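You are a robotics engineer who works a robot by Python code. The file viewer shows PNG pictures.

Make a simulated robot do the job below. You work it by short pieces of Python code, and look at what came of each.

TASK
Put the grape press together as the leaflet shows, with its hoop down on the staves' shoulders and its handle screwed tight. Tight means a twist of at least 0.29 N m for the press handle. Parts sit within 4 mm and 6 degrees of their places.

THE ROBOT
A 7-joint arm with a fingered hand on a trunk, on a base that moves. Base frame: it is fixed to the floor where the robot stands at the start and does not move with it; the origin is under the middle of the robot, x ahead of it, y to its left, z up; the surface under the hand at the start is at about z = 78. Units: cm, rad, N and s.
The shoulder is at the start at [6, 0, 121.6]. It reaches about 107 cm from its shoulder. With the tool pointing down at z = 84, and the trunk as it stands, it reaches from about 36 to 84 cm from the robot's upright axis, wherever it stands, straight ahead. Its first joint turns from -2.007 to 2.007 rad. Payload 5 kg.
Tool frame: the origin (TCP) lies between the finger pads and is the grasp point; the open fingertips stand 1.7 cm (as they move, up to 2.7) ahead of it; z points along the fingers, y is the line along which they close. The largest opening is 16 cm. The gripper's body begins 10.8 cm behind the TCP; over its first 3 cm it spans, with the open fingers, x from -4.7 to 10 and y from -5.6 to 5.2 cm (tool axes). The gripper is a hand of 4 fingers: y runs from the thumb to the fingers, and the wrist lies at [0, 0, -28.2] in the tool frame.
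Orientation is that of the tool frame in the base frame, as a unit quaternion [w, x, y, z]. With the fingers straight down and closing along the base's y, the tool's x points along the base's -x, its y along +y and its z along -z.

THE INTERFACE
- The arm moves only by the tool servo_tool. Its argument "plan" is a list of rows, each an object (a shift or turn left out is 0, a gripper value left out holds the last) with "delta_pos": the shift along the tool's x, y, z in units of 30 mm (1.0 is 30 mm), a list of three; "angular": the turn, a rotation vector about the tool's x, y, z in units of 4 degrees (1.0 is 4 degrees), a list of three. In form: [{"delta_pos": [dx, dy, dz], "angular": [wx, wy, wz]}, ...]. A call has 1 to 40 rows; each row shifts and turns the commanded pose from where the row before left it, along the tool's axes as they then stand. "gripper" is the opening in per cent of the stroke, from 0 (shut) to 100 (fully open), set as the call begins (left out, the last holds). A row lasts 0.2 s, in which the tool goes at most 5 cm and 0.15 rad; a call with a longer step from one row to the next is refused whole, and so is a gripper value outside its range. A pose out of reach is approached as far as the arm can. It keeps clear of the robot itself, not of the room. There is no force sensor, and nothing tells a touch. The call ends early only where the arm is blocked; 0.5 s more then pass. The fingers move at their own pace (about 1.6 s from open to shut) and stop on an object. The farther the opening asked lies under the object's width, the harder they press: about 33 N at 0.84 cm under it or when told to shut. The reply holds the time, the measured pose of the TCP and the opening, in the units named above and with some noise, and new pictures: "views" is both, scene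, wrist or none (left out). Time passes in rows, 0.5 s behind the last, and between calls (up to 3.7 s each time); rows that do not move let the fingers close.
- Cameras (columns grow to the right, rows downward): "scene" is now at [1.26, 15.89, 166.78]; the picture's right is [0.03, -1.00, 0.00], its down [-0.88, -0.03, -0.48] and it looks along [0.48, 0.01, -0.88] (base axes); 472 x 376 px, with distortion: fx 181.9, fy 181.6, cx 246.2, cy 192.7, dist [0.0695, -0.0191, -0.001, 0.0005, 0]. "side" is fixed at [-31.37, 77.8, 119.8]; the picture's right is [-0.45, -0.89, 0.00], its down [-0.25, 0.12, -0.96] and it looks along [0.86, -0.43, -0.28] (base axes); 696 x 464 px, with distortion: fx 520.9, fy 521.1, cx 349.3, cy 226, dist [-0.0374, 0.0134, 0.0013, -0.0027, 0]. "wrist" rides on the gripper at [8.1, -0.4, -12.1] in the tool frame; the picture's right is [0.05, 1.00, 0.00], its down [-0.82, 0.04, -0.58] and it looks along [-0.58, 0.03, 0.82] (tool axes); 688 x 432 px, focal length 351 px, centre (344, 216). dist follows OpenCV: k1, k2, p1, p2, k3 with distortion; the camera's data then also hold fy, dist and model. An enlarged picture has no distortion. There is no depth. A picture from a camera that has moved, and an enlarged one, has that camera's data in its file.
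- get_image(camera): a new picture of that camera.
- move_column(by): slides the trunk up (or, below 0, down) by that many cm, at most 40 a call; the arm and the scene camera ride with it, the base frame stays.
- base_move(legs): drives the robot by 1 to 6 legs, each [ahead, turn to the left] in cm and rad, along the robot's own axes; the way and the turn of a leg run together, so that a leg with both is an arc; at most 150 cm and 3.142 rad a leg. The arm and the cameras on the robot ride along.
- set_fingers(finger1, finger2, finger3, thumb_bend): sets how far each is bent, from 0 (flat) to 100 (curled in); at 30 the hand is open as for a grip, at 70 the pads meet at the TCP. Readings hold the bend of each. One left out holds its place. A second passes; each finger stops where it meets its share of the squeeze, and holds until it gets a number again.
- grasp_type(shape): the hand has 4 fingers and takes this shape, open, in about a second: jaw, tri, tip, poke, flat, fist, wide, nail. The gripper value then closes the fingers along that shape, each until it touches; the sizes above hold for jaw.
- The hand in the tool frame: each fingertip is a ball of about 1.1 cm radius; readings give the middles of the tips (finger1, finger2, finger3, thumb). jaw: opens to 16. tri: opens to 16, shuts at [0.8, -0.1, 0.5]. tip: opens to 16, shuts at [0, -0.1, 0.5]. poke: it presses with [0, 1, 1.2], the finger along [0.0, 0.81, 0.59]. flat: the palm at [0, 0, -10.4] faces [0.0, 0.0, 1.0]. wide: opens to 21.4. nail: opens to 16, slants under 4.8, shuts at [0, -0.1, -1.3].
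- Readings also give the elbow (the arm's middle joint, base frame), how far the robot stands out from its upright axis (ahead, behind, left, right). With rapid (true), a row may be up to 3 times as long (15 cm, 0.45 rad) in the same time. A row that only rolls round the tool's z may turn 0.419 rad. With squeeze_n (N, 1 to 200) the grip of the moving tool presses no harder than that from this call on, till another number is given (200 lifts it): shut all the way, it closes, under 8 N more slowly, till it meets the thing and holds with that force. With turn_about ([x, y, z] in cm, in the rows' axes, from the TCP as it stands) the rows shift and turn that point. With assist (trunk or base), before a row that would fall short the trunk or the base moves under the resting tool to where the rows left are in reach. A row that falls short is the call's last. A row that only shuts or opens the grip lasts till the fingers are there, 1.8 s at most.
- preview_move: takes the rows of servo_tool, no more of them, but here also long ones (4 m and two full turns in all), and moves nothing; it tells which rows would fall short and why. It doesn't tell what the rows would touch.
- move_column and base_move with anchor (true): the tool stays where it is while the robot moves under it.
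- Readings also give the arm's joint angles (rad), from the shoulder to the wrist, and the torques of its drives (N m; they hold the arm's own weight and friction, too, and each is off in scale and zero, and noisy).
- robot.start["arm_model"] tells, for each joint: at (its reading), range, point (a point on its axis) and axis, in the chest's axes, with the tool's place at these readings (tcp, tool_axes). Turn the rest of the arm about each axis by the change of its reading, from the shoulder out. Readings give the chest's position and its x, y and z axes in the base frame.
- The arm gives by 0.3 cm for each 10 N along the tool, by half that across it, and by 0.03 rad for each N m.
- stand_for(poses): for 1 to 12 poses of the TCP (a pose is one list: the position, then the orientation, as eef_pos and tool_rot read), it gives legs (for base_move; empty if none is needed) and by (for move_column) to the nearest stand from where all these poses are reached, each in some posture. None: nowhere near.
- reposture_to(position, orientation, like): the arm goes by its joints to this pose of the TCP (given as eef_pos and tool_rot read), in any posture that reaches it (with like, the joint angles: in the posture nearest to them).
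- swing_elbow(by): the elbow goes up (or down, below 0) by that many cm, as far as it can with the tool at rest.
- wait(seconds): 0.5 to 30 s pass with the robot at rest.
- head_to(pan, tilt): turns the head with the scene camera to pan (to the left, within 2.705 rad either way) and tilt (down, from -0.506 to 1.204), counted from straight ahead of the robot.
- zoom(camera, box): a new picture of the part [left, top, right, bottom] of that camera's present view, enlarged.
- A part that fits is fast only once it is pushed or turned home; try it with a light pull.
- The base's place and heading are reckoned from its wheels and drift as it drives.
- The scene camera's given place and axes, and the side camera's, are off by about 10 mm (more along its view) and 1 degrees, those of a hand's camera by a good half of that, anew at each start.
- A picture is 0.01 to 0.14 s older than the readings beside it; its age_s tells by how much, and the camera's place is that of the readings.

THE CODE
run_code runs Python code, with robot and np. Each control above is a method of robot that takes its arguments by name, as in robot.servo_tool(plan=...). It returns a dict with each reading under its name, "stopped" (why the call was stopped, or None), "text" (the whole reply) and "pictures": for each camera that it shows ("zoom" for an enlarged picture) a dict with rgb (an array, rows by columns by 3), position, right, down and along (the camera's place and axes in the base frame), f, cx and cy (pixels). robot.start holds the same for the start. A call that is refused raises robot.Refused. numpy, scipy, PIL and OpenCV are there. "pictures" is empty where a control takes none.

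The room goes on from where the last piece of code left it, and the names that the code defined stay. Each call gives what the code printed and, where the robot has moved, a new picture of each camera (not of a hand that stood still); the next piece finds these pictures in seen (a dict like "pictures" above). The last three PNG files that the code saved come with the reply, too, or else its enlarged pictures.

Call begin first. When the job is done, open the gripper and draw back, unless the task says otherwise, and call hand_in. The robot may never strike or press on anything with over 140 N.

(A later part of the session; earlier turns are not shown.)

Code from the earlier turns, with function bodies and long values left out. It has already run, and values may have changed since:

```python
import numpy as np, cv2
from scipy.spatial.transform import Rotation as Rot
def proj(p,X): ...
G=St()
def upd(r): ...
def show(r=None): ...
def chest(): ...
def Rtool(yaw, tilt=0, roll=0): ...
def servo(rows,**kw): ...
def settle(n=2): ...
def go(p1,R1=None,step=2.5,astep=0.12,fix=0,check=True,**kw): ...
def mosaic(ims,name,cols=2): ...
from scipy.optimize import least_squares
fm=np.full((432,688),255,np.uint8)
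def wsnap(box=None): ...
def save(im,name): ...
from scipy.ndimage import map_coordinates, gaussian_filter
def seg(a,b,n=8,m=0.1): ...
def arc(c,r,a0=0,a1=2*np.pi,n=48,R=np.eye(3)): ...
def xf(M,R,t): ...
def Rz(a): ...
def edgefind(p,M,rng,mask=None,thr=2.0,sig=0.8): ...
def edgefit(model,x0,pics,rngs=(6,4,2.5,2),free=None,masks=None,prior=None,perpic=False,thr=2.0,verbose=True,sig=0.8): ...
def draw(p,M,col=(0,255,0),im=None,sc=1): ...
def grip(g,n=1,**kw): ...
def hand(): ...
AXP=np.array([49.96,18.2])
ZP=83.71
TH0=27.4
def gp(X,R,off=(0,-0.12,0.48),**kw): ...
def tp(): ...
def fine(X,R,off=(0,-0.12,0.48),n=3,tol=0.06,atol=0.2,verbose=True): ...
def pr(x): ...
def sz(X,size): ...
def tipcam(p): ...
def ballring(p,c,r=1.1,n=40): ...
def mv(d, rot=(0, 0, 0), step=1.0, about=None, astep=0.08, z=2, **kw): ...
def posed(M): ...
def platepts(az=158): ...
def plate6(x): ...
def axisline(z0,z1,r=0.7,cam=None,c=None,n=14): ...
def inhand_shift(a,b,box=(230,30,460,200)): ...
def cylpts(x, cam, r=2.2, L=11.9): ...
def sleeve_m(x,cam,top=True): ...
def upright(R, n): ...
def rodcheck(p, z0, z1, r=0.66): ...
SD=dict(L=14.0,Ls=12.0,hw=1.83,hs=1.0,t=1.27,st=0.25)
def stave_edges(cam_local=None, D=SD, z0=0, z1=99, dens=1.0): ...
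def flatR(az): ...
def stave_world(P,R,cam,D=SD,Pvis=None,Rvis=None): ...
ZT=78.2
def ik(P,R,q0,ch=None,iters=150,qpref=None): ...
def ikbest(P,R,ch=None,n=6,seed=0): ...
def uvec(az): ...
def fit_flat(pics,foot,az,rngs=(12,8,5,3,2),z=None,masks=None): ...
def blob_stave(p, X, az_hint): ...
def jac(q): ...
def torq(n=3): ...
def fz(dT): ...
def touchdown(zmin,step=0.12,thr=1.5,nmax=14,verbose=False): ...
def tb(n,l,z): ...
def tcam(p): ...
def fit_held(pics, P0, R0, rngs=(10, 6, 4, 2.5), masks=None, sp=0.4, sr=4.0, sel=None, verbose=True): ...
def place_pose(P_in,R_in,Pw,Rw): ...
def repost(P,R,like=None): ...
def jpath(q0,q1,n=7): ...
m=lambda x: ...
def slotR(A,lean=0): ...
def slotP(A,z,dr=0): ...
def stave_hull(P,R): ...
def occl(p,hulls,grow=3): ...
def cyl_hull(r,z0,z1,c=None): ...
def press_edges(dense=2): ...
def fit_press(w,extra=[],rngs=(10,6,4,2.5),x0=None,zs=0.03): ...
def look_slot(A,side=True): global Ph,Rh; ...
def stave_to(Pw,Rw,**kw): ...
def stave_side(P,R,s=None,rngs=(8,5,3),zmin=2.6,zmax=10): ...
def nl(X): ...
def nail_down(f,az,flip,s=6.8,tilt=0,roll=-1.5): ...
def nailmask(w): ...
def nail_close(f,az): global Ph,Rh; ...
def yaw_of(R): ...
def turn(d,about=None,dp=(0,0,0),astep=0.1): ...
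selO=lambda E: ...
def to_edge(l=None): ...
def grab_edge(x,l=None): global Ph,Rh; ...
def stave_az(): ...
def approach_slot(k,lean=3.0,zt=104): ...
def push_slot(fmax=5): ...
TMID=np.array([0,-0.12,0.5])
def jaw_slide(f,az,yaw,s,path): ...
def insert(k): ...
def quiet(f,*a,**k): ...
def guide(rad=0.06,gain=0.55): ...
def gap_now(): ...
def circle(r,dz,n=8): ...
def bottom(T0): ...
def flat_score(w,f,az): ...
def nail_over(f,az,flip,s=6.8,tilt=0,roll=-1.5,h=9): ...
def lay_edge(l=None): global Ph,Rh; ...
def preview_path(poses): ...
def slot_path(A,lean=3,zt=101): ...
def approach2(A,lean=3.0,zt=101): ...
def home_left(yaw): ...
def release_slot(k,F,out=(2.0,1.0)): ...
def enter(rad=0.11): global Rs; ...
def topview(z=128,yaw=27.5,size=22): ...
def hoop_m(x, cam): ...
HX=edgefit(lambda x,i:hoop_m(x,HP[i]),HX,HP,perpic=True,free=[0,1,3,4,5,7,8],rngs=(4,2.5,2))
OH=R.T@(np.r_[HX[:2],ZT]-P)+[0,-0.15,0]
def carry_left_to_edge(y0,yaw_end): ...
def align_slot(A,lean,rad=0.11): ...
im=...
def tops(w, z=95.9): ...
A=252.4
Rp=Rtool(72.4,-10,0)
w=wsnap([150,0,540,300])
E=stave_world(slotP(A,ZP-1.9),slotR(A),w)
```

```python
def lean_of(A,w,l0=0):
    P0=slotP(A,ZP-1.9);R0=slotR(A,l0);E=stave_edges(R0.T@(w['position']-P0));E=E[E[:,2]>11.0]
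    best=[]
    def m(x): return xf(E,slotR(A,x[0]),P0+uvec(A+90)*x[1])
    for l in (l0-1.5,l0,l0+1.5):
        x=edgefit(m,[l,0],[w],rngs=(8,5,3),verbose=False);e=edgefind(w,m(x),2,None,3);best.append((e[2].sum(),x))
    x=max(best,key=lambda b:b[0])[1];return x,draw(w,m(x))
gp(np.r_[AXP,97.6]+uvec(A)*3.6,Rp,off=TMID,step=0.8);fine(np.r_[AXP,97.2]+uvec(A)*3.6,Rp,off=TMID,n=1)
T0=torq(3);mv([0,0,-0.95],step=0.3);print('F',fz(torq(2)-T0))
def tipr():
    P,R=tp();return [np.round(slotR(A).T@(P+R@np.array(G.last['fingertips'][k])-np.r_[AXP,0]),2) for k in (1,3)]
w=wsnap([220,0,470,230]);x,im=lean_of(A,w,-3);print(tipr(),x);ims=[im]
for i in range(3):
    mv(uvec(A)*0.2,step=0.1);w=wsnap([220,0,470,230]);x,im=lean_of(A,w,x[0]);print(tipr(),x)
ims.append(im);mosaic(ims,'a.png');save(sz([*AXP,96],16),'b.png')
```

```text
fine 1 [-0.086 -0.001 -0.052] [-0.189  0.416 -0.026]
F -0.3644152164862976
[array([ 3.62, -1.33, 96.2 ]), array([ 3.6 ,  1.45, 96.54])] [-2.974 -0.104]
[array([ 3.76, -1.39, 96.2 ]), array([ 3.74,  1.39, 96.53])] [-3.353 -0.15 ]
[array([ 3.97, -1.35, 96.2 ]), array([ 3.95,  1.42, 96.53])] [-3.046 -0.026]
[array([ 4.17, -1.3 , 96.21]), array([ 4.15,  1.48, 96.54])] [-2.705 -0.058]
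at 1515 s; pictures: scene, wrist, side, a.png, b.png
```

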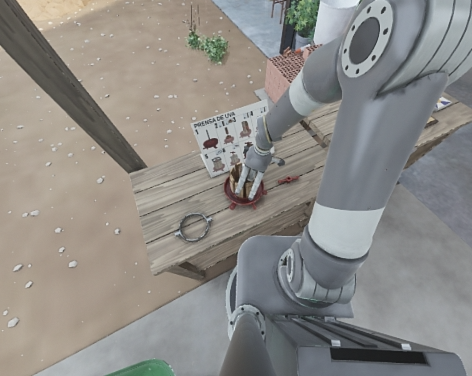

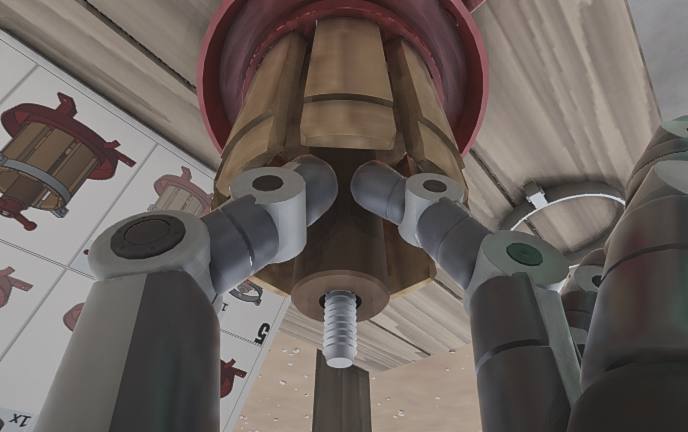

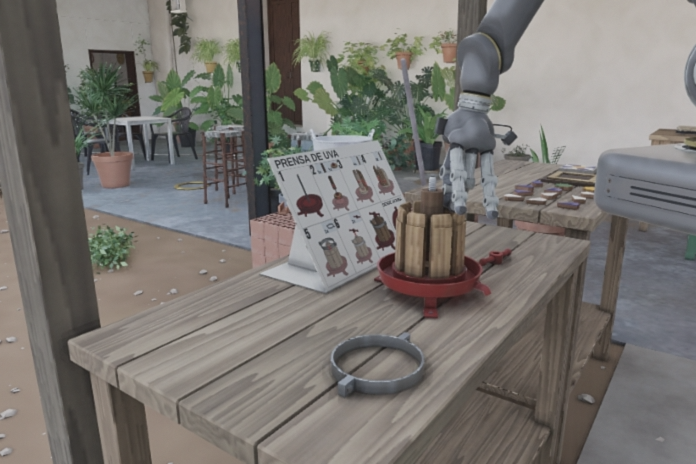

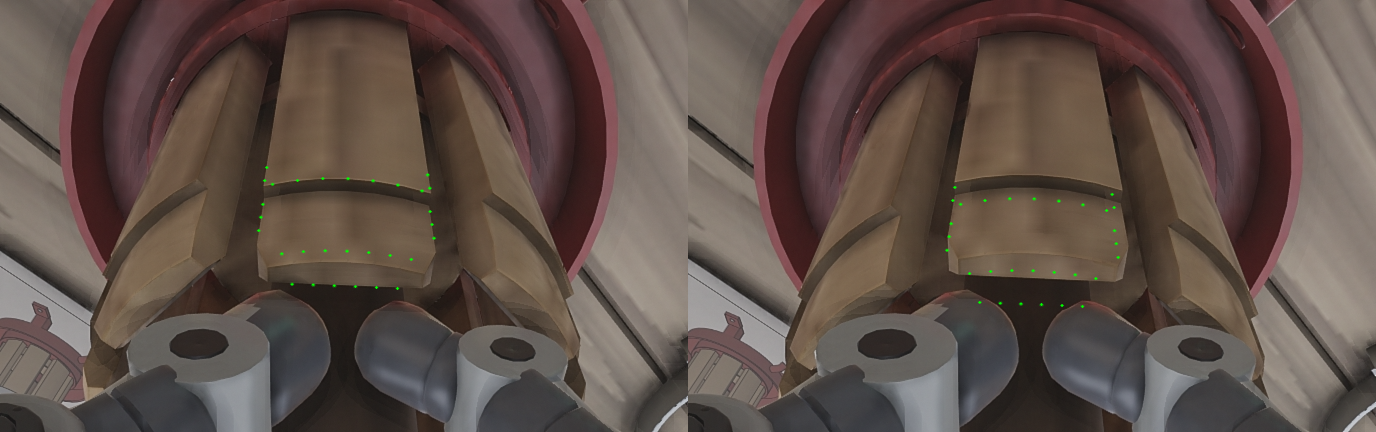

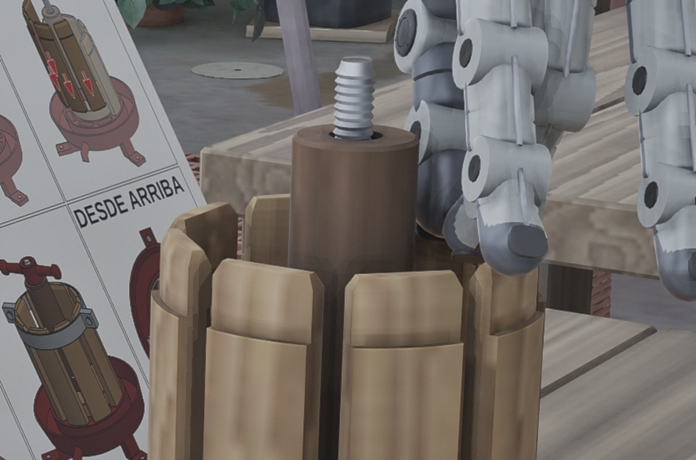

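```python
w=wsnap([220,0,470,230]);x,im=lean_of(A,w,0);print(x)
mv(-uvec(A)*0.2+[0,0,1.5],step=0.5,z=0);mv(uvec(A)*1.0+[0,0,10],step=1.5,z=0);go([50,15,114],Rtool(5,0),astep=0.1)
upd(robot.grasp_type(shape='jaw'));grip(100,squeeze_n=200)
w=topview(128,-62.5,20);im2=None
for k,(P,R) in G.stand.items():
    E=stave_world(P,R,w);im2=draw(w,E[E[:,2]>95.3],im=im2)
print(tops(w));mosaic([im,im2],'a.png');show()
wl=wsnap([440,20,620,240]);wl2=wsnap([420,210,600,390]);mosaic([np.rot90(wl['rgb']),np.rot90(wl2['rgb'])],'b.png')
```

```text
[ 0.071 -0.14 ]
{0: (np.float64(5.68), np.float64(6.42)), 1: (np.float64(5.64), np.float64(6.4)), 2: (np.float64(5.64), np.float64(6.4)), 3: (np.float64(7.38), np.float64(6.48)), 4: (np.float64(7.46), np.float64(6.56)), 5: (np.float64(5.88), np.float64(6.64)), 6: (np.float64(5.84), np.float64(6.58)), 7: (np.float64(5.8), np.float64(6.54))}
{'t': 1525.8, 'eef_pos': [51.05, 16.7, 113.92], 'tool_rot': [-0.177, 0.506, 0.837, 0.108], 'width': 15.98, 'joint angles': [0.005, 0.311, 0.161, 1.827, -0.019, 1.389, -0.902], 'stopped': None}
at 1526 s; pictures: scene, wrist, side, a.png, b.png
```

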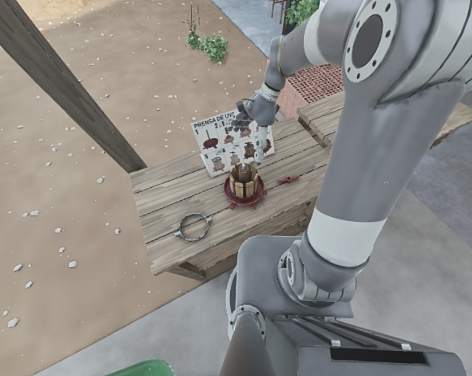

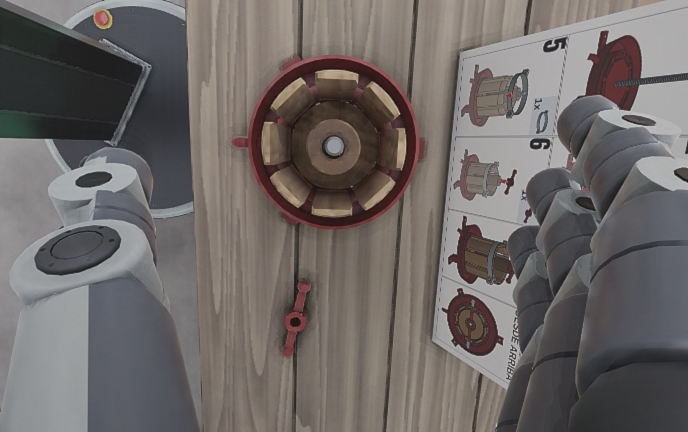

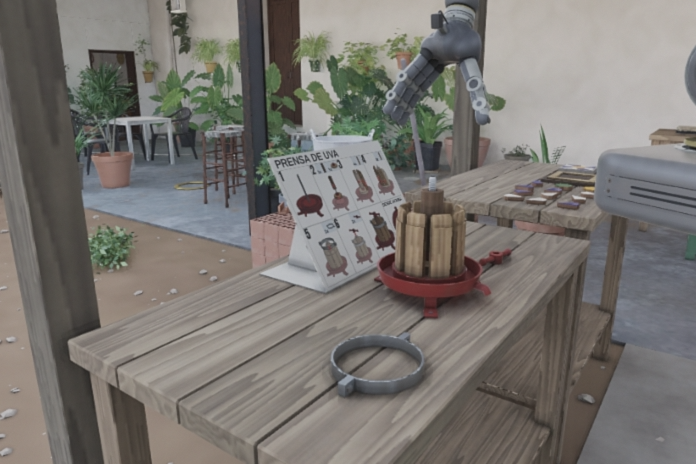

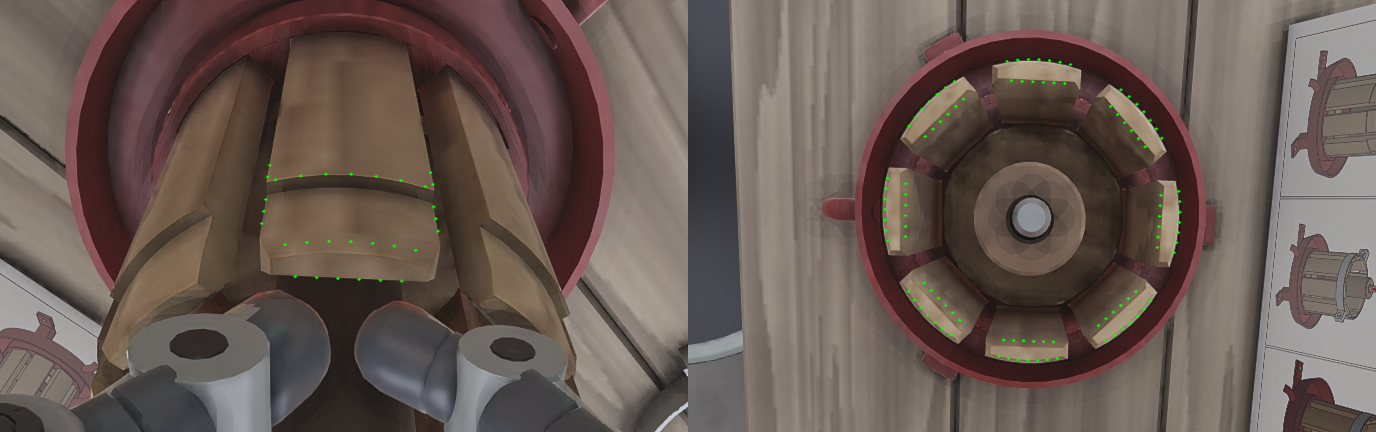

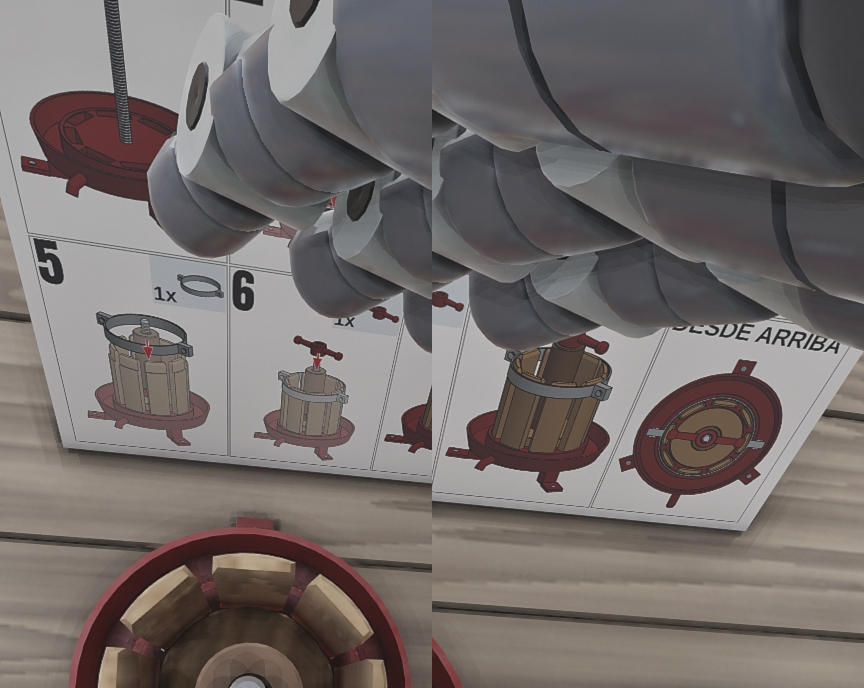

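```python
print(HX,OH,type(fm),getattr(fm,'shape',None))
Rg=Rtool(-62.5,0,-0.5);grip(96)
go([36,34,112],Rg,astep=0.1);gp(tb(45,24,ZT+12),Rg,off=TMID);settle();show();hand()
```

```text
[48.022 62.644 78.2   37.793  6.634  6.928  2.     9.128  0.61 ] [ 0.07  -0.205  1.947] <class 'numpy.ndarray'> (432, 688)
{'t': 1532.7, 'eef_pos': [29.03, 42.1, 90.86], 'tool_rot': [-0.001, 0.52, 0.854, 0.003], 'width': 15.35, 'joint angles': [-0.838, 0.616, 0.271, 2.032, -0.468, 0.611, 0.696], 'stopped': None}
jaw w 15.35 bend [32.0, 32.0, 32.0, 32.0] [[3.02, 8.74, 0.59], [0.07, 8.73, 0.57], [-2.98, 8.79, 0.57], [0.02, -8.95, 0.39]]
at 1533 s; pictures: scene, wrist, side
```

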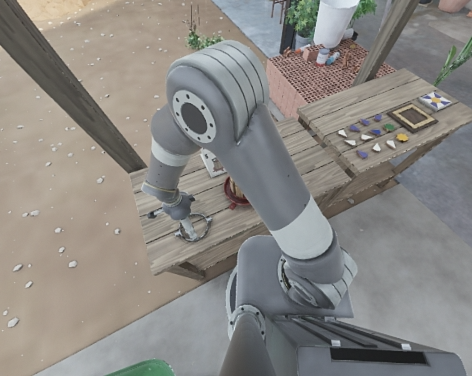

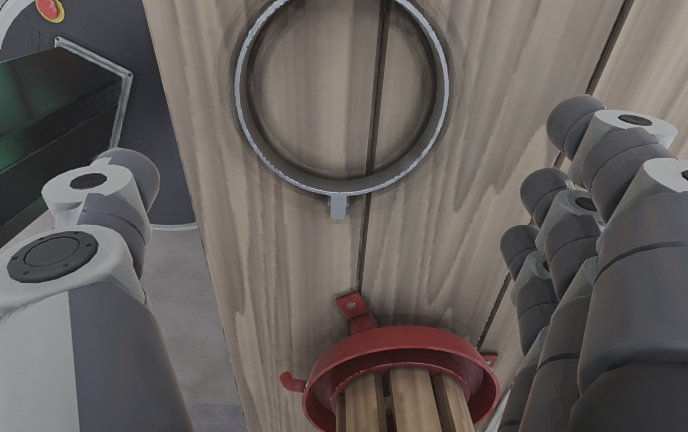

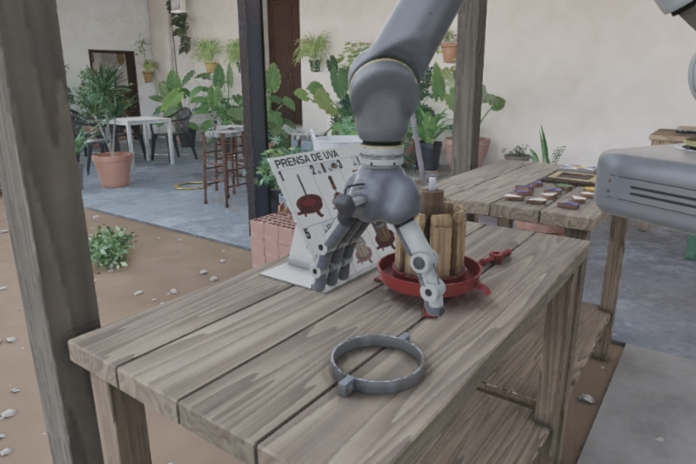

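```python
gp(tb(45,24,ZT+6.5),Rg,off=TMID,step=1.5);settle()
w=wsnap();x0=HX.copy();x0[:3]=tb(45,24,ZT);x0[3]=117.5
hx=edgefit(lambda x:hoop_m(x,w),x0,[w],rngs=(10,6,4,2.5,2),free=[0,1,3],masks=[fm]);print(hx,nl(hx[:3]))
im=draw(w,hoop_m(hx,w))
Rg=Rtool(hx[3]-180,0,-0.5);C=hx[:3].copy()
if np.linalg.norm(C-tb(45,24,ZT))<0.8:
    gp(C+[0,0,3.5],Rg,off=TMID,step=1.2);fine(C+[0,0,3.2],Rg,off=TMID,n=1);T0=torq(3);gp(C+[0,0,1.45],Rg,off=TMID,step=0.5);print('F',fz(torq(2)-T0))
    w=wsnap();hx=edgefit(lambda x:hoop_m(x,w),hx,[w],rngs=(6,4,2.5,2),free=[0,1,3],masks=[fm]);print(hx,w['R'].T@(hx[:3]-w['tcp']))
    mosaic([im,draw(w,hoop_m(hx,w))],'a.png')
```

```text
fit n 126 of 148 med 0.71 inl 0.76
[ 29.026  42.133  78.2   117.617   6.634   6.928   2.      9.128   0.61 ] [45.2  23.97 78.2 ]
fine 1 [-0.104 -0.079 -0.035] [ 0.087  0.06  -0.194]
F -0.25868066584891963
fit n 110 of 148 med 0.75 inl 0.56
[ 29.143  42.18   78.2   117.063   6.634   6.928   2.      9.128   0.61 ] [-0.077  0.073  1.969]
at 1539 s; pictures: scene, wrist, side, a.png
```

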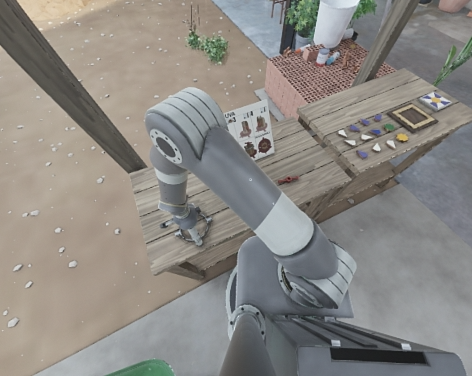

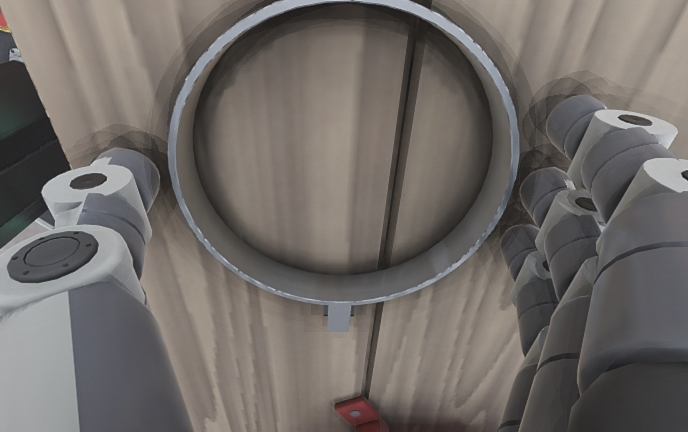

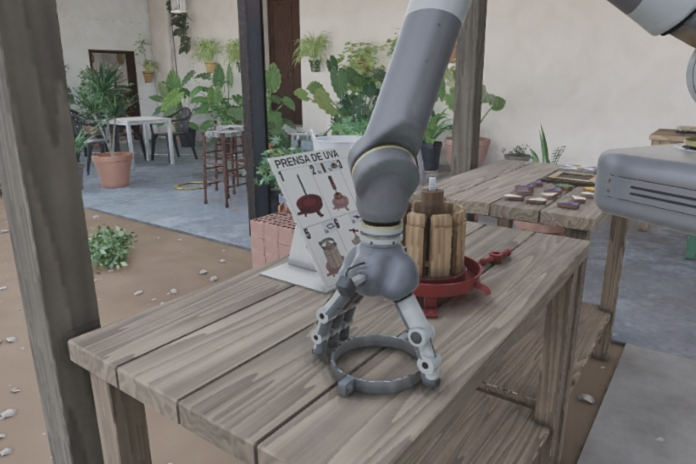

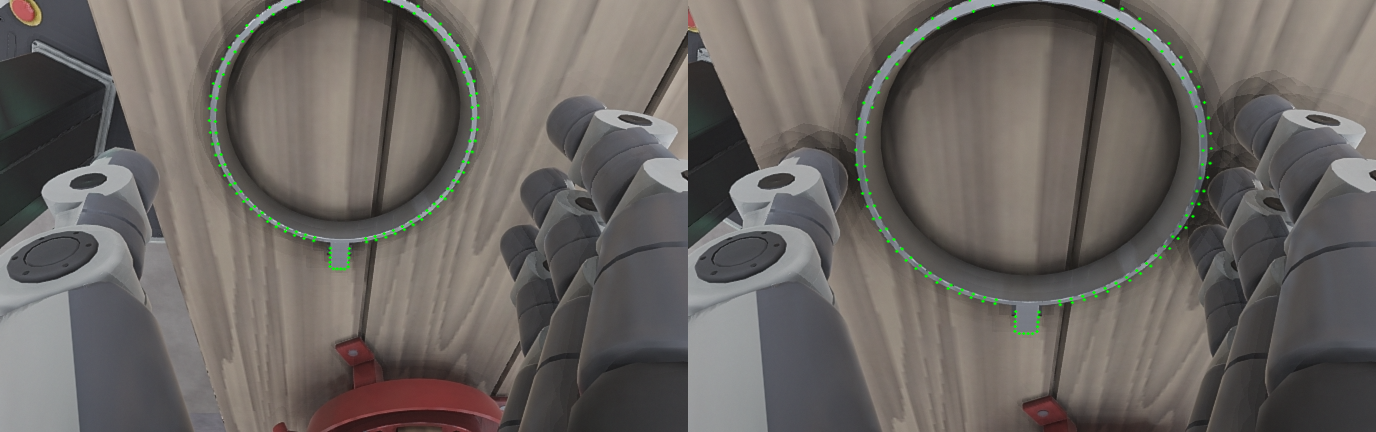

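```python
grip(88,squeeze_n=8);grip(0);settle(2);servo([{'delta_pos':[0,0,0]}]*3,squeeze_n=15);hand()
w0=wsnap();OH0=w0['R'].T@(C-w0['tcp']);R0h=w0['R'].copy()
mv([0,0,3],step=0.8);hand();w1=wsnap([120,0,560,350]);save(w1,'a.png');save(sz(C+[0,0,4],16),'b.png');print(OH0,w0['tcp'],w1['tcp'])
```

```text
jaw w 12.95 bend [39.0, 36.0, 39.0, 38.0] [[3.05, 7.34, 0.65], [0.08, 7.85, 0.65], [-3.03, 7.28, 0.68], [-0.01, -7.81, 0.41]]
jaw w 12.93 bend [39.0, 36.0, 39.0, 38.0] [[3.05, 7.34, 0.65], [0.08, 7.85, 0.65], [-3.03, 7.28, 0.68], [-0.01, -7.81, 0.41]]
[-0.023 -0.049  1.884] [29.044 42.157 80.085] [28.978 42.186 83.283]
at 1545 s; pictures: scene, wrist, side, a.png, b.png
```

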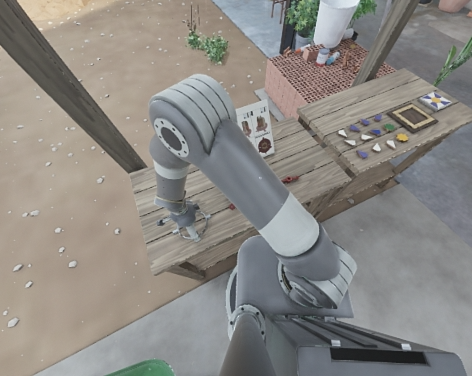

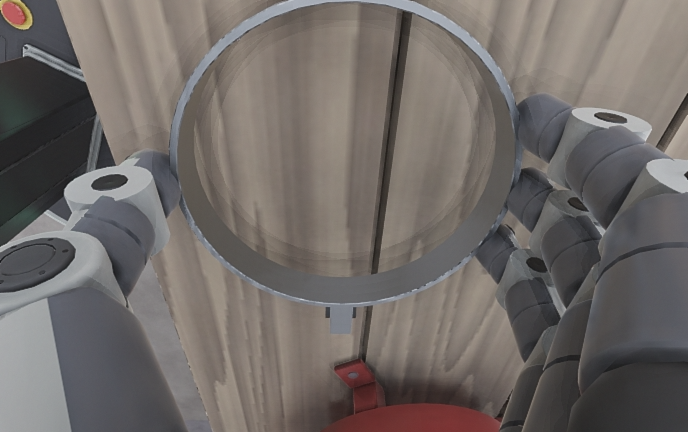

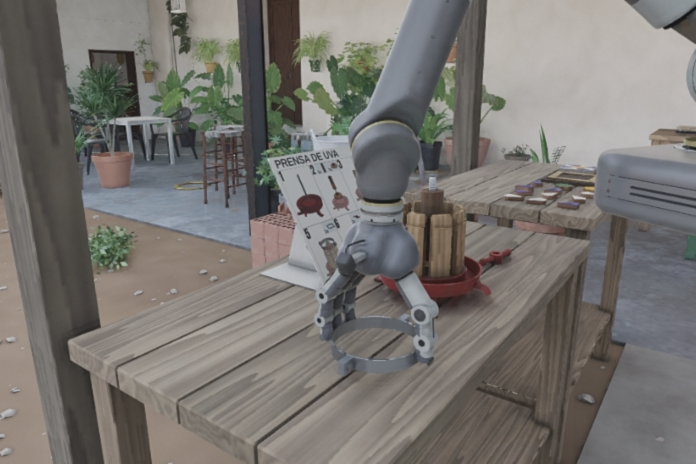

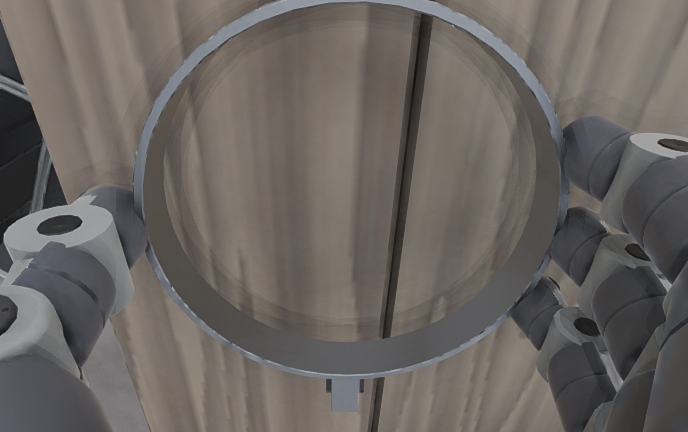

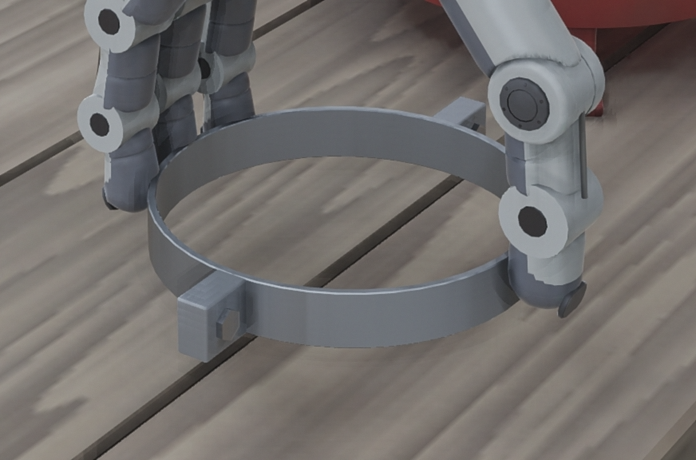

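```python
RH0=R0h.T@Rz(117.3)   # hoop frame in the tool frame (x along the lugs, z up)
def hoopE(ri=6.634,ro=6.928,h=2.0):
    E=[arc([0,0,0],ri,np.radians(65),np.radians(295),50),arc([0,0,h],ri,0,2*np.pi,60),arc([0,0,h],ro,np.radians(-170),np.radians(170),60)]
    E.append(xf(np.r_[seg([7.2,.61,0],[9.128,.61,0],5),seg([7.2,-.61,0],[9.128,-.61,0],5),seg([9.128,-.61,0],[9.128,.61,0],4,.2)],Rz(180),np.array([0,0,h])))
    return np.concatenate(E)
def fit_hoop(w,O0,R0,rngs=(4,2.5,2),shape=False):
    p=tcam(w);pose=lambda x:(Rot.from_rotvec(np.radians(x[3:6])).as_matrix()@R0,O0+x[:3])
    m=lambda x:xf(hoopE(*(np.array([6.634,6.928,2.0])+x[6:9])),*pose(x))
    x=edgefit(m,np.zeros(9),[p],rngs=rngs,free=list(range(9 if shape else 6)),prior=lambda x:np.r_[x[:2]/0.5,x[2]/0.05,x[3:6]/1.0,x[6:]/0.1])
    R,O=pose(x);return O,R,x,draw(p,m(x))
O0=np.array([0.07,0.03,1.884])
O1,R1,x,im=fit_hoop(w1,O0,RH0);print(O1,x)
O2,R2,x,im2=fit_hoop(w1,O1,R1,shape=True);print(O2,x);mosaic([im,im2],'a.png')
OH,RH=O1,R1
def hoop_to(X,az=117.4,**kw):
    R=Rz(az)@RH.T;return go(np.array(X)-R@OH,R,**kw)
hoop_to(np.r_[C[:2],106],step=2);hoop_to(np.r_[AXP,106],step=2);hoop_to(np.r_[AXP,98],step=1.2);settle();hand();show()
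```

```text
fit n 161 of 184 med 0.55 inl 0.73
[ 0.048 -0.02   1.937] [-0.022 -0.05   0.053 -1.644 -1.5   -1.825  0.     0.     0.   ]
fit n 160 of 184 med 0.34 inl 0.82
[-0.059 -0.024  2.097] [-0.107 -0.004  0.16   0.269  0.081 -0.081  0.108  0.08  -0.031]
jaw w 12.9 bend [39.0, 36.0, 38.0, 38.0] [[3.05, 7.34, 0.65], [-0.1, 7.85, 0.58], [-3.0, 7.37, 0.75], [-0.02, -7.71, 0.54]]
{'t': 1554.4, 'eef_pos': [49.88, 18.15, 99.83], 'tool_rot': [-0.018, 0.534, 0.845, 0.003], 'width': 12.9, 'joint angles': [-0.204, 0.426, 0.197, 2.016, -0.293, 0.843, -0.227], 'stopped': None}
at 1554 s; pictures: scene, wrist, side, a.png
```

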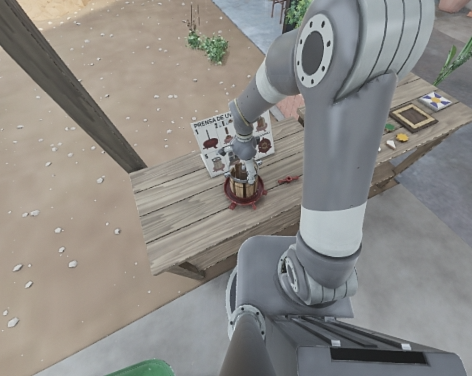

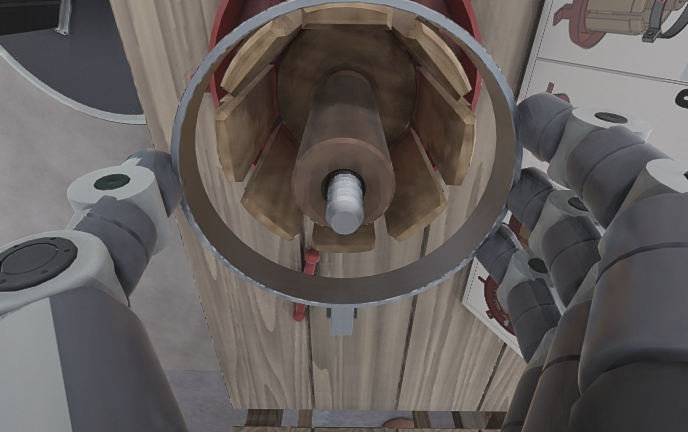

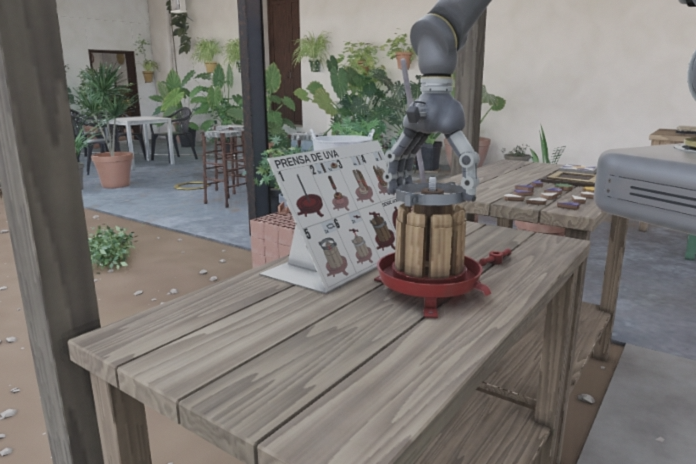

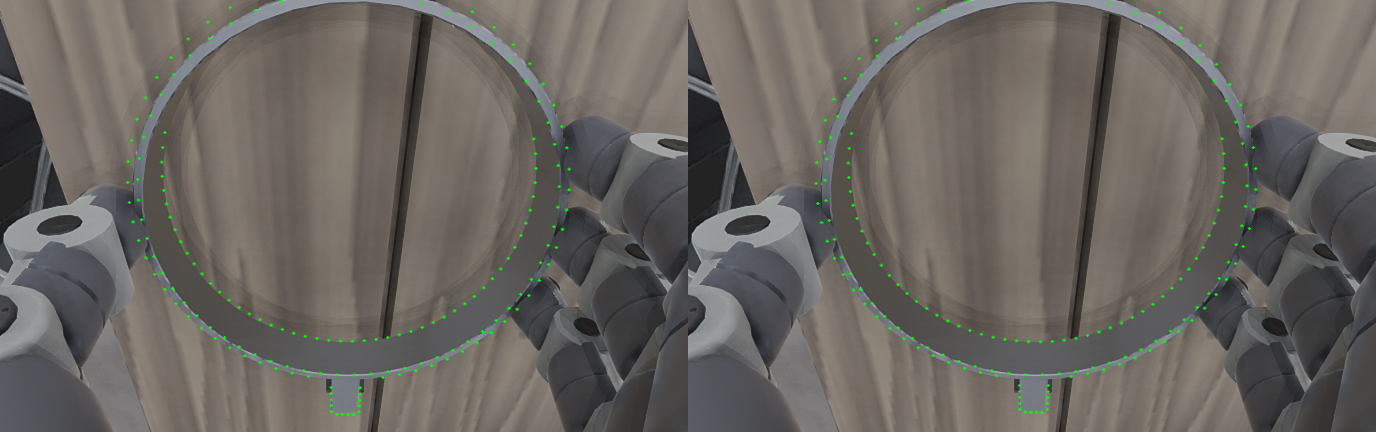

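```python
def chroma(w):
    p=dict(w);g=w['rgb'].astype(np.float32);c=np.clip(128+600*(g[:,:,2]-g[:,:,0])/(g.sum(2)+30),0,255).astype(np.uint8)
    p={k:v for k,v in p.items() if not k.startswith('_g')};p['rgb']=np.dstack([c]*3);return p
pc=chroma(w1);save(pc,'b.png')
def silE(ri=6.634,ro=6.928,h=2.0):
    return np.concatenate([arc([0,0,0],ri,np.radians(55),np.radians(305),50),arc([0,0,h],ri,np.radians(-25),np.radians(25),14),arc([0,0,h],ro,np.radians(25),np.radians(55),8),arc([0,0,h],ro,np.radians(-75),np.radians(-25),10),arc([0,0,h],ro,np.radians(125),np.radians(170),12),arc([0,0,h],ro,np.radians(190),np.radians(250),14),
      xf(np.r_[seg([8.4,.61,0],[9.128,.61,0],3),seg([8.4,-.61,0],[9.128,-.61,0],3),seg([9.128,-.61,0],[9.128,.61,0],4,.2)],Rz(180),np.array([0,0,h]))])
def fit_hoop2(w,O0,R0,shape=False,st=1.0):
    p=tcam(w);pose=lambda x:(Rot.from_rotvec(np.radians(x[3:6])).as_matrix()@R0,O0+x[:3])
    m=lambda x:xf(silE(*(np.array([6.634,6.928,2.0])+x[6:9])),*pose(x))
    x=edgefit(m,np.zeros(9),[tcam(chroma(w))],rngs=(7,5,3,2),free=list(range(9 if shape else 6)),prior=lambda x:np.r_[x[:2]/0.5,x[2]/0.03,x[3:5]/st,x[5]/2,x[6:]/0.1],sig=1.2)
    R,O=pose(x);return O,R,x,draw(p,m(x))
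O1,R1,x,im=fit_hoop2(w1,O0,RH0);print(O1,x)
O2,R2,x,im2=fit_hoop2(w1,O0,RH0,shape=True);print(O2,x);mosaic([im,im2],'a.png')
```

```text
fit n 97 of 118 med 0.52 inl 0.84
[ 0.05  -0.128  1.79 ] [-0.02  -0.158 -0.094 -2.371  0.21  -2.472  0.     0.     0.   ]
fit n 95 of 118 med 0.24 inl 0.95
[-0.001 -0.087  1.889] [-0.071 -0.117  0.005 -1.608 -0.248 -2.037  0.078  0.025 -0.034]
at 1554 s; pictures: b.png, a.png
```

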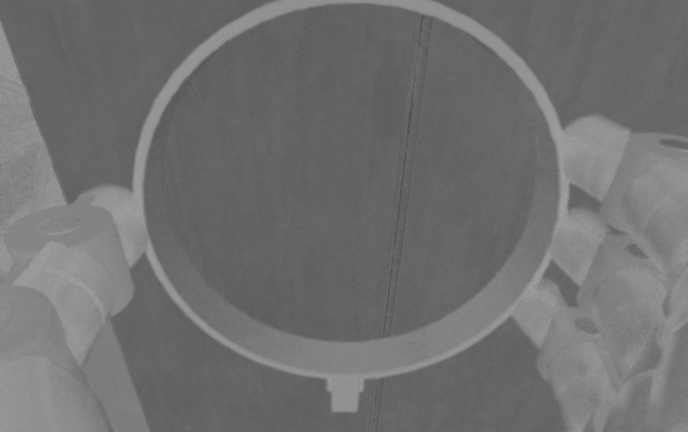

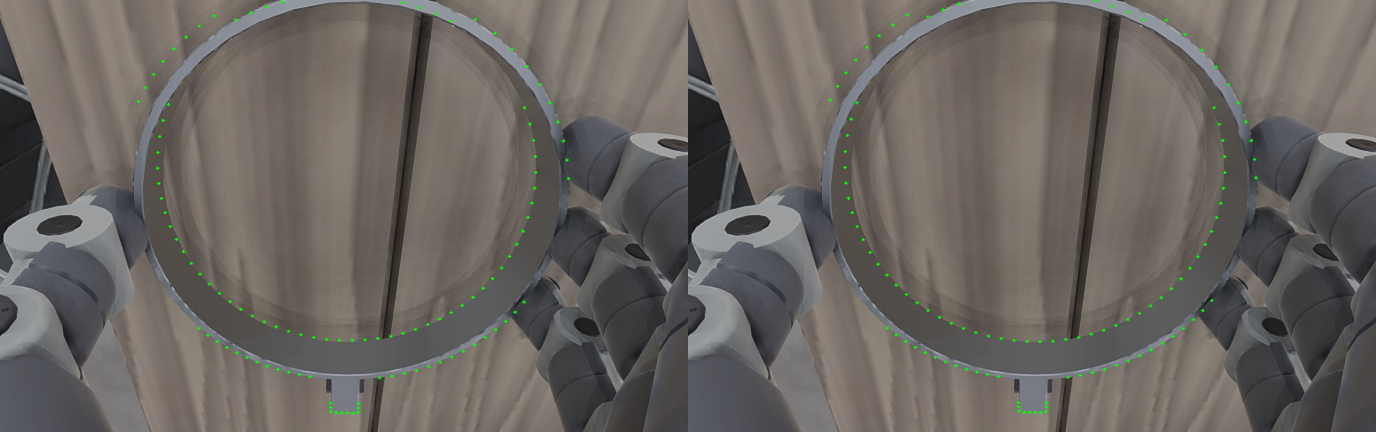

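```python
def rimfind(p,g,M,rng,sgn):
    u=proj(p,M[:,:3]);t=proj(p,M[:,:3]+0.01*M[:,3:])-u;t/=np.linalg.norm(t,axis=1)[:,None];n=np.c_[-t[:,1],t[:,0]];c=u.mean(0)*0+G.cc;n*=np.sign(((u-c)*n).sum(1))[:,None]
    ss=np.arange(-rng-1,rng+1.01,0.25);prof=0
    for o in(-2,-1,0,1,2):
        xy=u[:,None]+ss[None,:,None]*n[:,None]+o*t[:,None];prof=prof+map_coordinates(g,[xy[:,:,1],xy[:,:,0]],order=1,mode='nearest')/5
    gr=sgn*(prof[:,4:]-prof[:,:-4]);k=gr.argmax(1);s2=ss[2:-2];q=u+s2[k][:,None]*n
    ok=(k>1)&(k<len(s2)-2)&(gr.max(1)>1.5)&(q[:,1]>3)&(q[:,1]<428);return q,n,ok
def fit_hoop3(w,O0,R0,shape=False,st=2.0,D0=(6.634,6.928,2.0),sz_=0.1):
    p=tcam(w);g=gaussian_filter(chroma(w)['rgb'][:,:,0].astype(float),1.0);gl=gaussian_filter(w['rgb'][:,:,1].astype(float),1.0)
    pose=lambda x:(Rot.from_rotvec(np.radians(x[3:6])).as_matrix()@R0,O0+x[:3]);r=np.radians
    def ms(x):
        ri,ro,h=np.array(D0)+x[6:9];R,O=pose(x)
        return [xf(e,R,O) for e in (arc([0,0,h],ri,0,2*np.pi,90),np.r_[arc([0,0,h],ro,r(-75),r(60),36),arc([0,0,h],ro,r(120),r(170),14),arc([0,0,h],ro,r(190),r(255),16)],arc([0,0,0],ri,r(80),r(280),40))]
    x=np.zeros(9);free=[0,1,2,3,4]+([6,7,8] if shape else [])
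    for rg in (16,8,4):
        G.cc=proj(p,pose(x)[1][None])[0];E=[rimfind(p,gg,M,rg,s) for M,gg,s in zip(ms(x),(g,g,gl),(1,-1,-1))]
        def f(y):
            z=x.copy();z[free]=y
            return np.concatenate([(((proj(p,M[:,:3])-e[0])*e[1]).sum(1))[e[2]] for M,e in zip(ms(z),E)]+[z[:2]/0.5,[z[2]/sz_],z[3:5]/st,z[6:]/0.1])
        s=least_squares(f,x[free],loss='cauchy',f_scale=max(0.7,rg/5));x[free]=s.x
    print('n',len(s.fun),'med',np.median(abs(s.fun)).round(2),'inl',np.mean(abs(s.fun)<1).round(2));R,O=pose(x);return O,R,x,draw(p,np.concatenate(ms(x)))
O1,R1,x,im=fit_hoop3(w1,O0,RH0);print(O1,x)
O2,R2,x,im2=fit_hoop3(w1,O0,RH0,shape=True);print(O2,x)
wz=wsnap([120,0,560,350]) if False else None
O3,R3,x,im3=fit_hoop3(w0,O0,RH0,shape=True,st=0.01,sz_=0.01);print('on the table',O3,x)
mosaic([im,im2,im3],'a.png')
```

```text
n 184 med 0.42 inl 0.76
[-0.133  0.099  1.996] [-0.203  0.069  0.112  0.165 -0.075  0.     0.     0.     0.   ]
n 184 med 0.28 inl 0.92
[-0.126  0.099  1.887] [-0.196  0.069  0.003  0.223 -0.016  0.    -0.006  0.002 -0.113]
n 187 med 0.46 inl 0.88
on the table [0.06  0.087 1.884] [-0.01   0.057  0.     0.001  0.001  0.    -0.182 -0.157  0.197]
at 1554 s; pictures: a.png
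```

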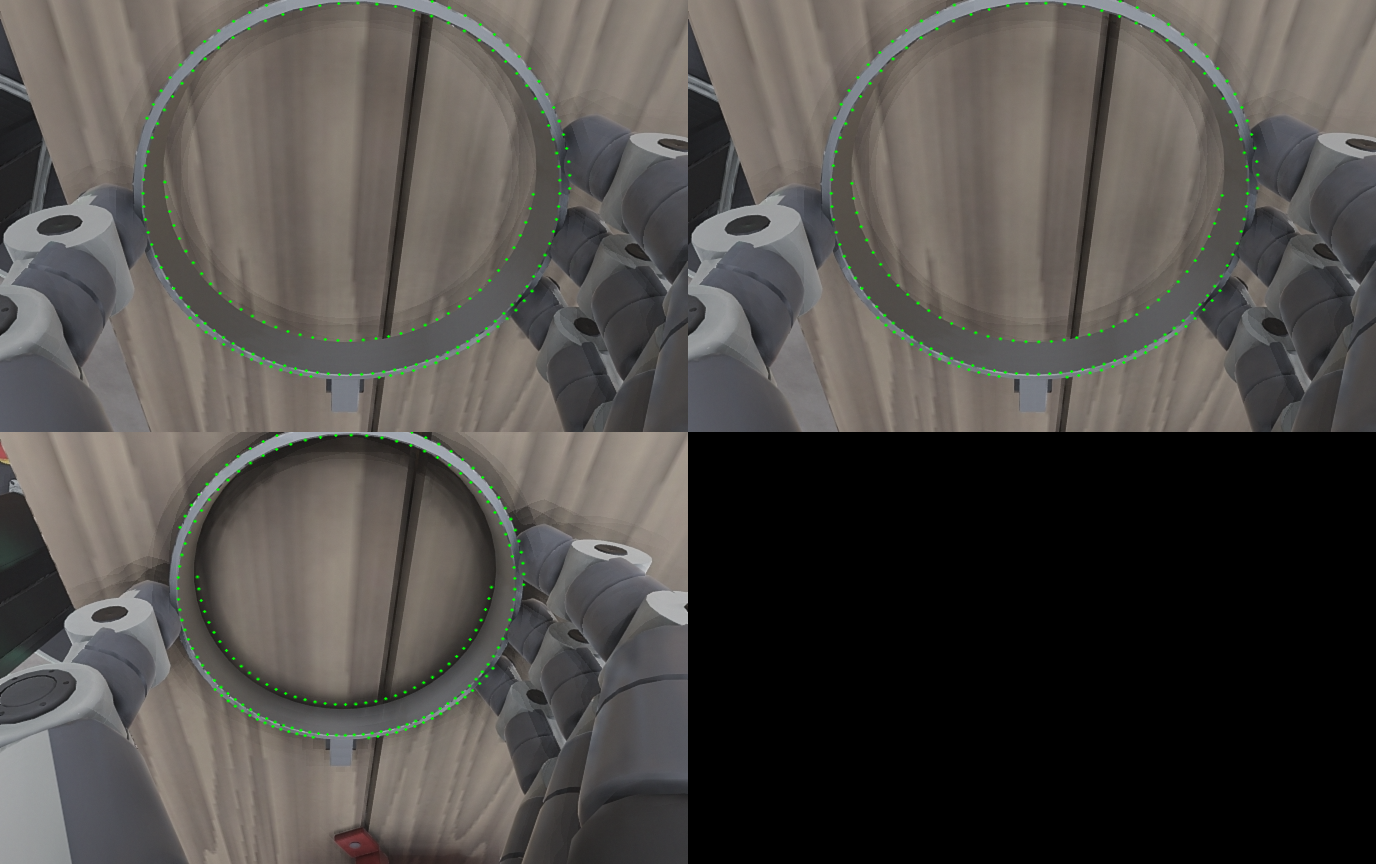

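```python
lug=xf(np.r_[seg([8.4,.61,0],[9.128,.61,0],5),seg([8.4,-.61,0],[9.128,-.61,0],5)],Rz(180),np.array([0,0,1.89]))
xx=edgefit(lambda x:xf(lug,R2@Rz(x[0]),O2),[0.],[tcam(chroma(w1))],rngs=(8,4,2));print('lug yaw',xx)
OH,RH=O2,R2@Rz(xx[0]);HD=(6.63,6.93,1.89)
hoop_to(np.r_[AXP,96.9],step=0.6);fine(np.r_[AXP,96.7],Rz(117.4)@RH.T,off=OH,n=1)
def topE(cam):
    E=[]
    for k in range(8):
        A=TH0+45*k;P,R=slotP(A,ZP-1.9),slotR(A);c=R.T@(cam['position']-P)
        e=[seg([0.05,-1.4,14.08],[0.05,1.4,14.08],8,.05)] if c[0]>0 else []
        if k in(0,1,3,4,5,6,7):
            y=np.linspace(-1.3,1.3,7);e.append(np.c_[0.97-0.27*(y/1.885)**2,y,np.full(7,14.08),0*y,np.ones(7),0*y])
        if e: E.append(xf(np.concatenate(e),R,P))
    return np.concatenate(E)
w=wsnap([120,0,560,350]);im=draw(w,topE(w));im=draw(w,xf(hoopE(*HD),w['R']@RH,w['tcp']+w['R']@OH),(255,255,0),im)
s=sz([*AXP,96],14);im2=draw(s,xf(np.r_[arc([0,0,0],6.93,n=60),arc([0,0,1.89],6.93,n=60)],w['R']@RH,w['tcp']+w['R']@OH),(255,255,0));im2=draw(s,arc([*AXP,93.67],6.815,n=60),im=im2)
mosaic([w['rgb'],im,s['rgb'],im2],'a.png')
```

```text
fit n 10 of 10 med 0.32 inl 1.0
lug yaw [0.52]
fine 1 [0.078 0.035 0.063] [0.285 0.141 0.223]
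at 1556 s; pictures: scene, wrist, side, a.png
```

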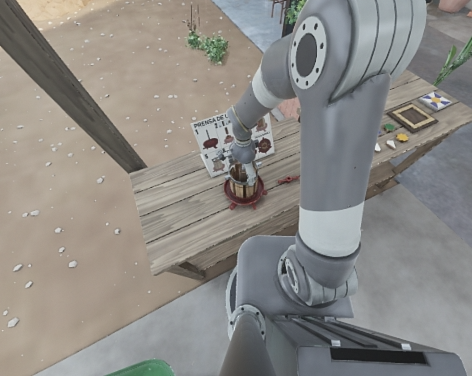

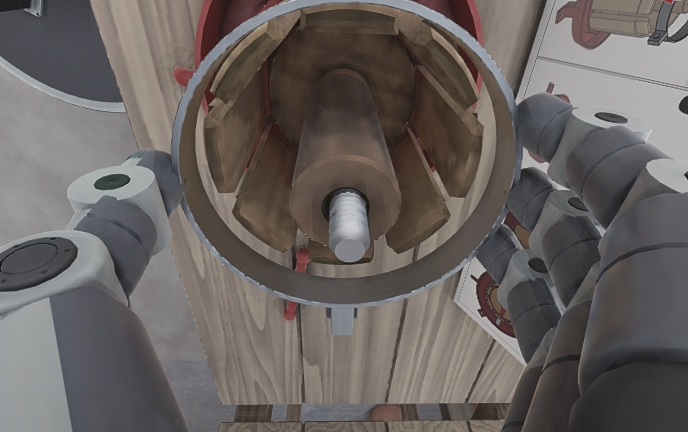

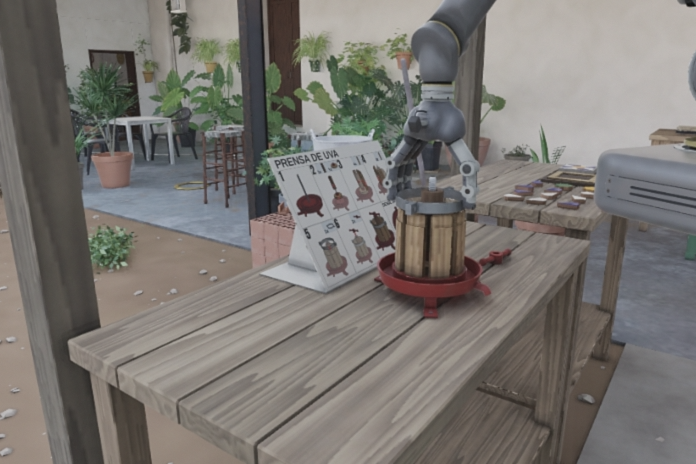

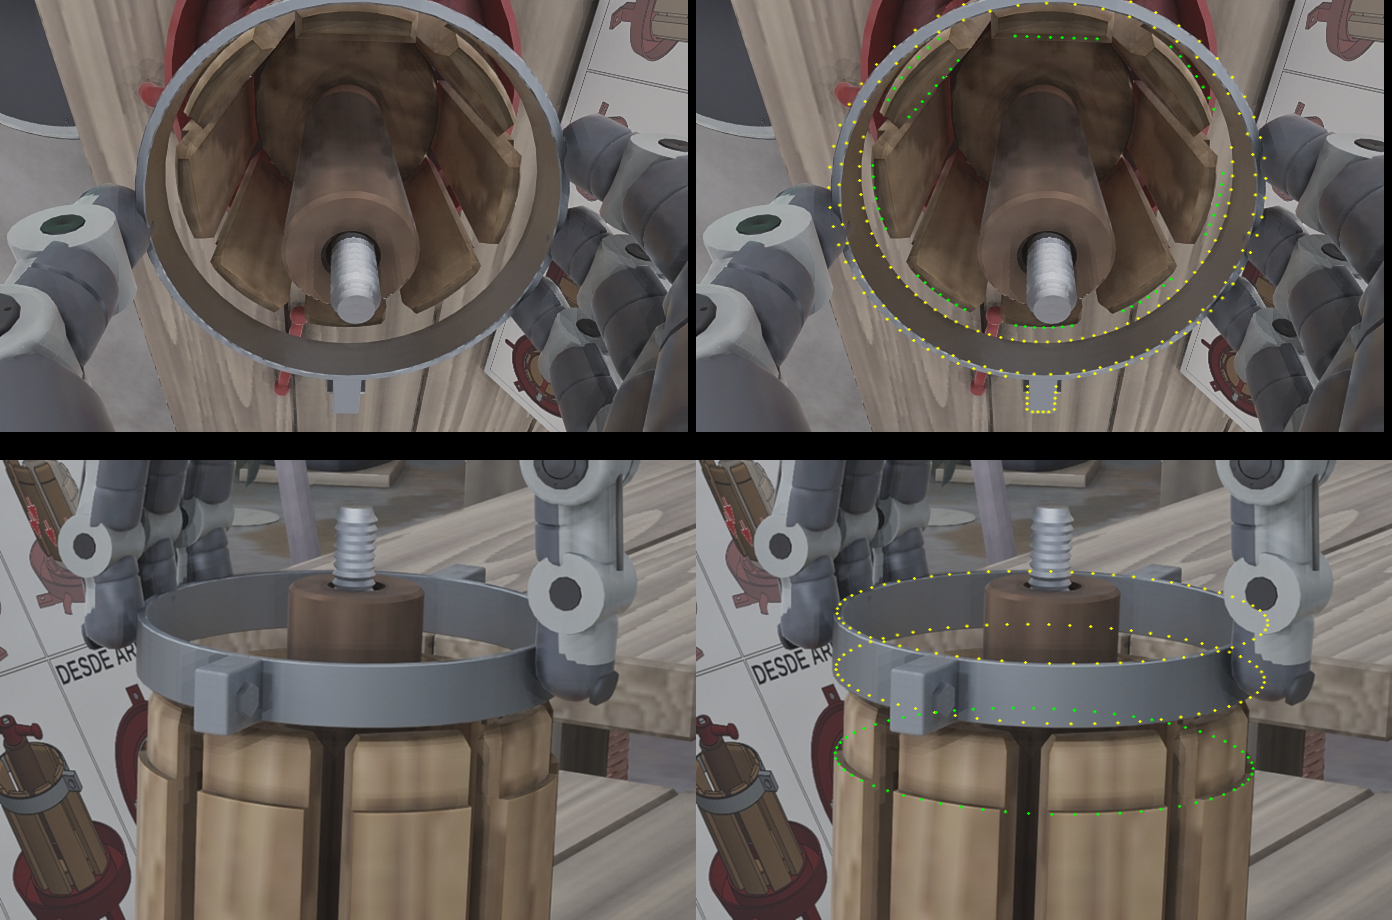

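```python
Rs=np.eye(3)
def hz():
    P,R=tp();return P+R@OH
T0=torq(3);L=[]
mv([0,0,-0.4],step=0.2,z=1);T0=torq(3)
for i in range(9):
    circle(0.1,-0.15);F=fz(torq(1)-T0);X=hz();L.append((np.round(X-np.r_[AXP,0],2).tolist(),round(F,1)))
    if F>3.5 or X[2]<95.2: break
for l in L: print(l)
w=wsnap([120,0,560,350]);s=sz([*AXP,96],14);mosaic([w['rgb'],s['rgb']],'a.png');hand()
```

```text
([0.08, -0.04, 96.11], -0.3)
([0.11, 0.02, 95.92], -0.5)
([0.06, -0.02, 95.81], 0.0)
([0.09, -0.01, 95.57], -0.0)
([0.04, -0.02, 95.46], -0.6)
([0.04, -0.06, 95.11], -0.1)
jaw w 12.88 bend [39.0, 36.0, 38.0, 38.0] [[3.07, 7.29, 0.51], [-0.1, 7.85, 0.58], [-3.04, 7.35, 0.6], [-0.02, -7.71, 0.54]]
at 1574 s; pictures: scene, wrist, side, a.png
```

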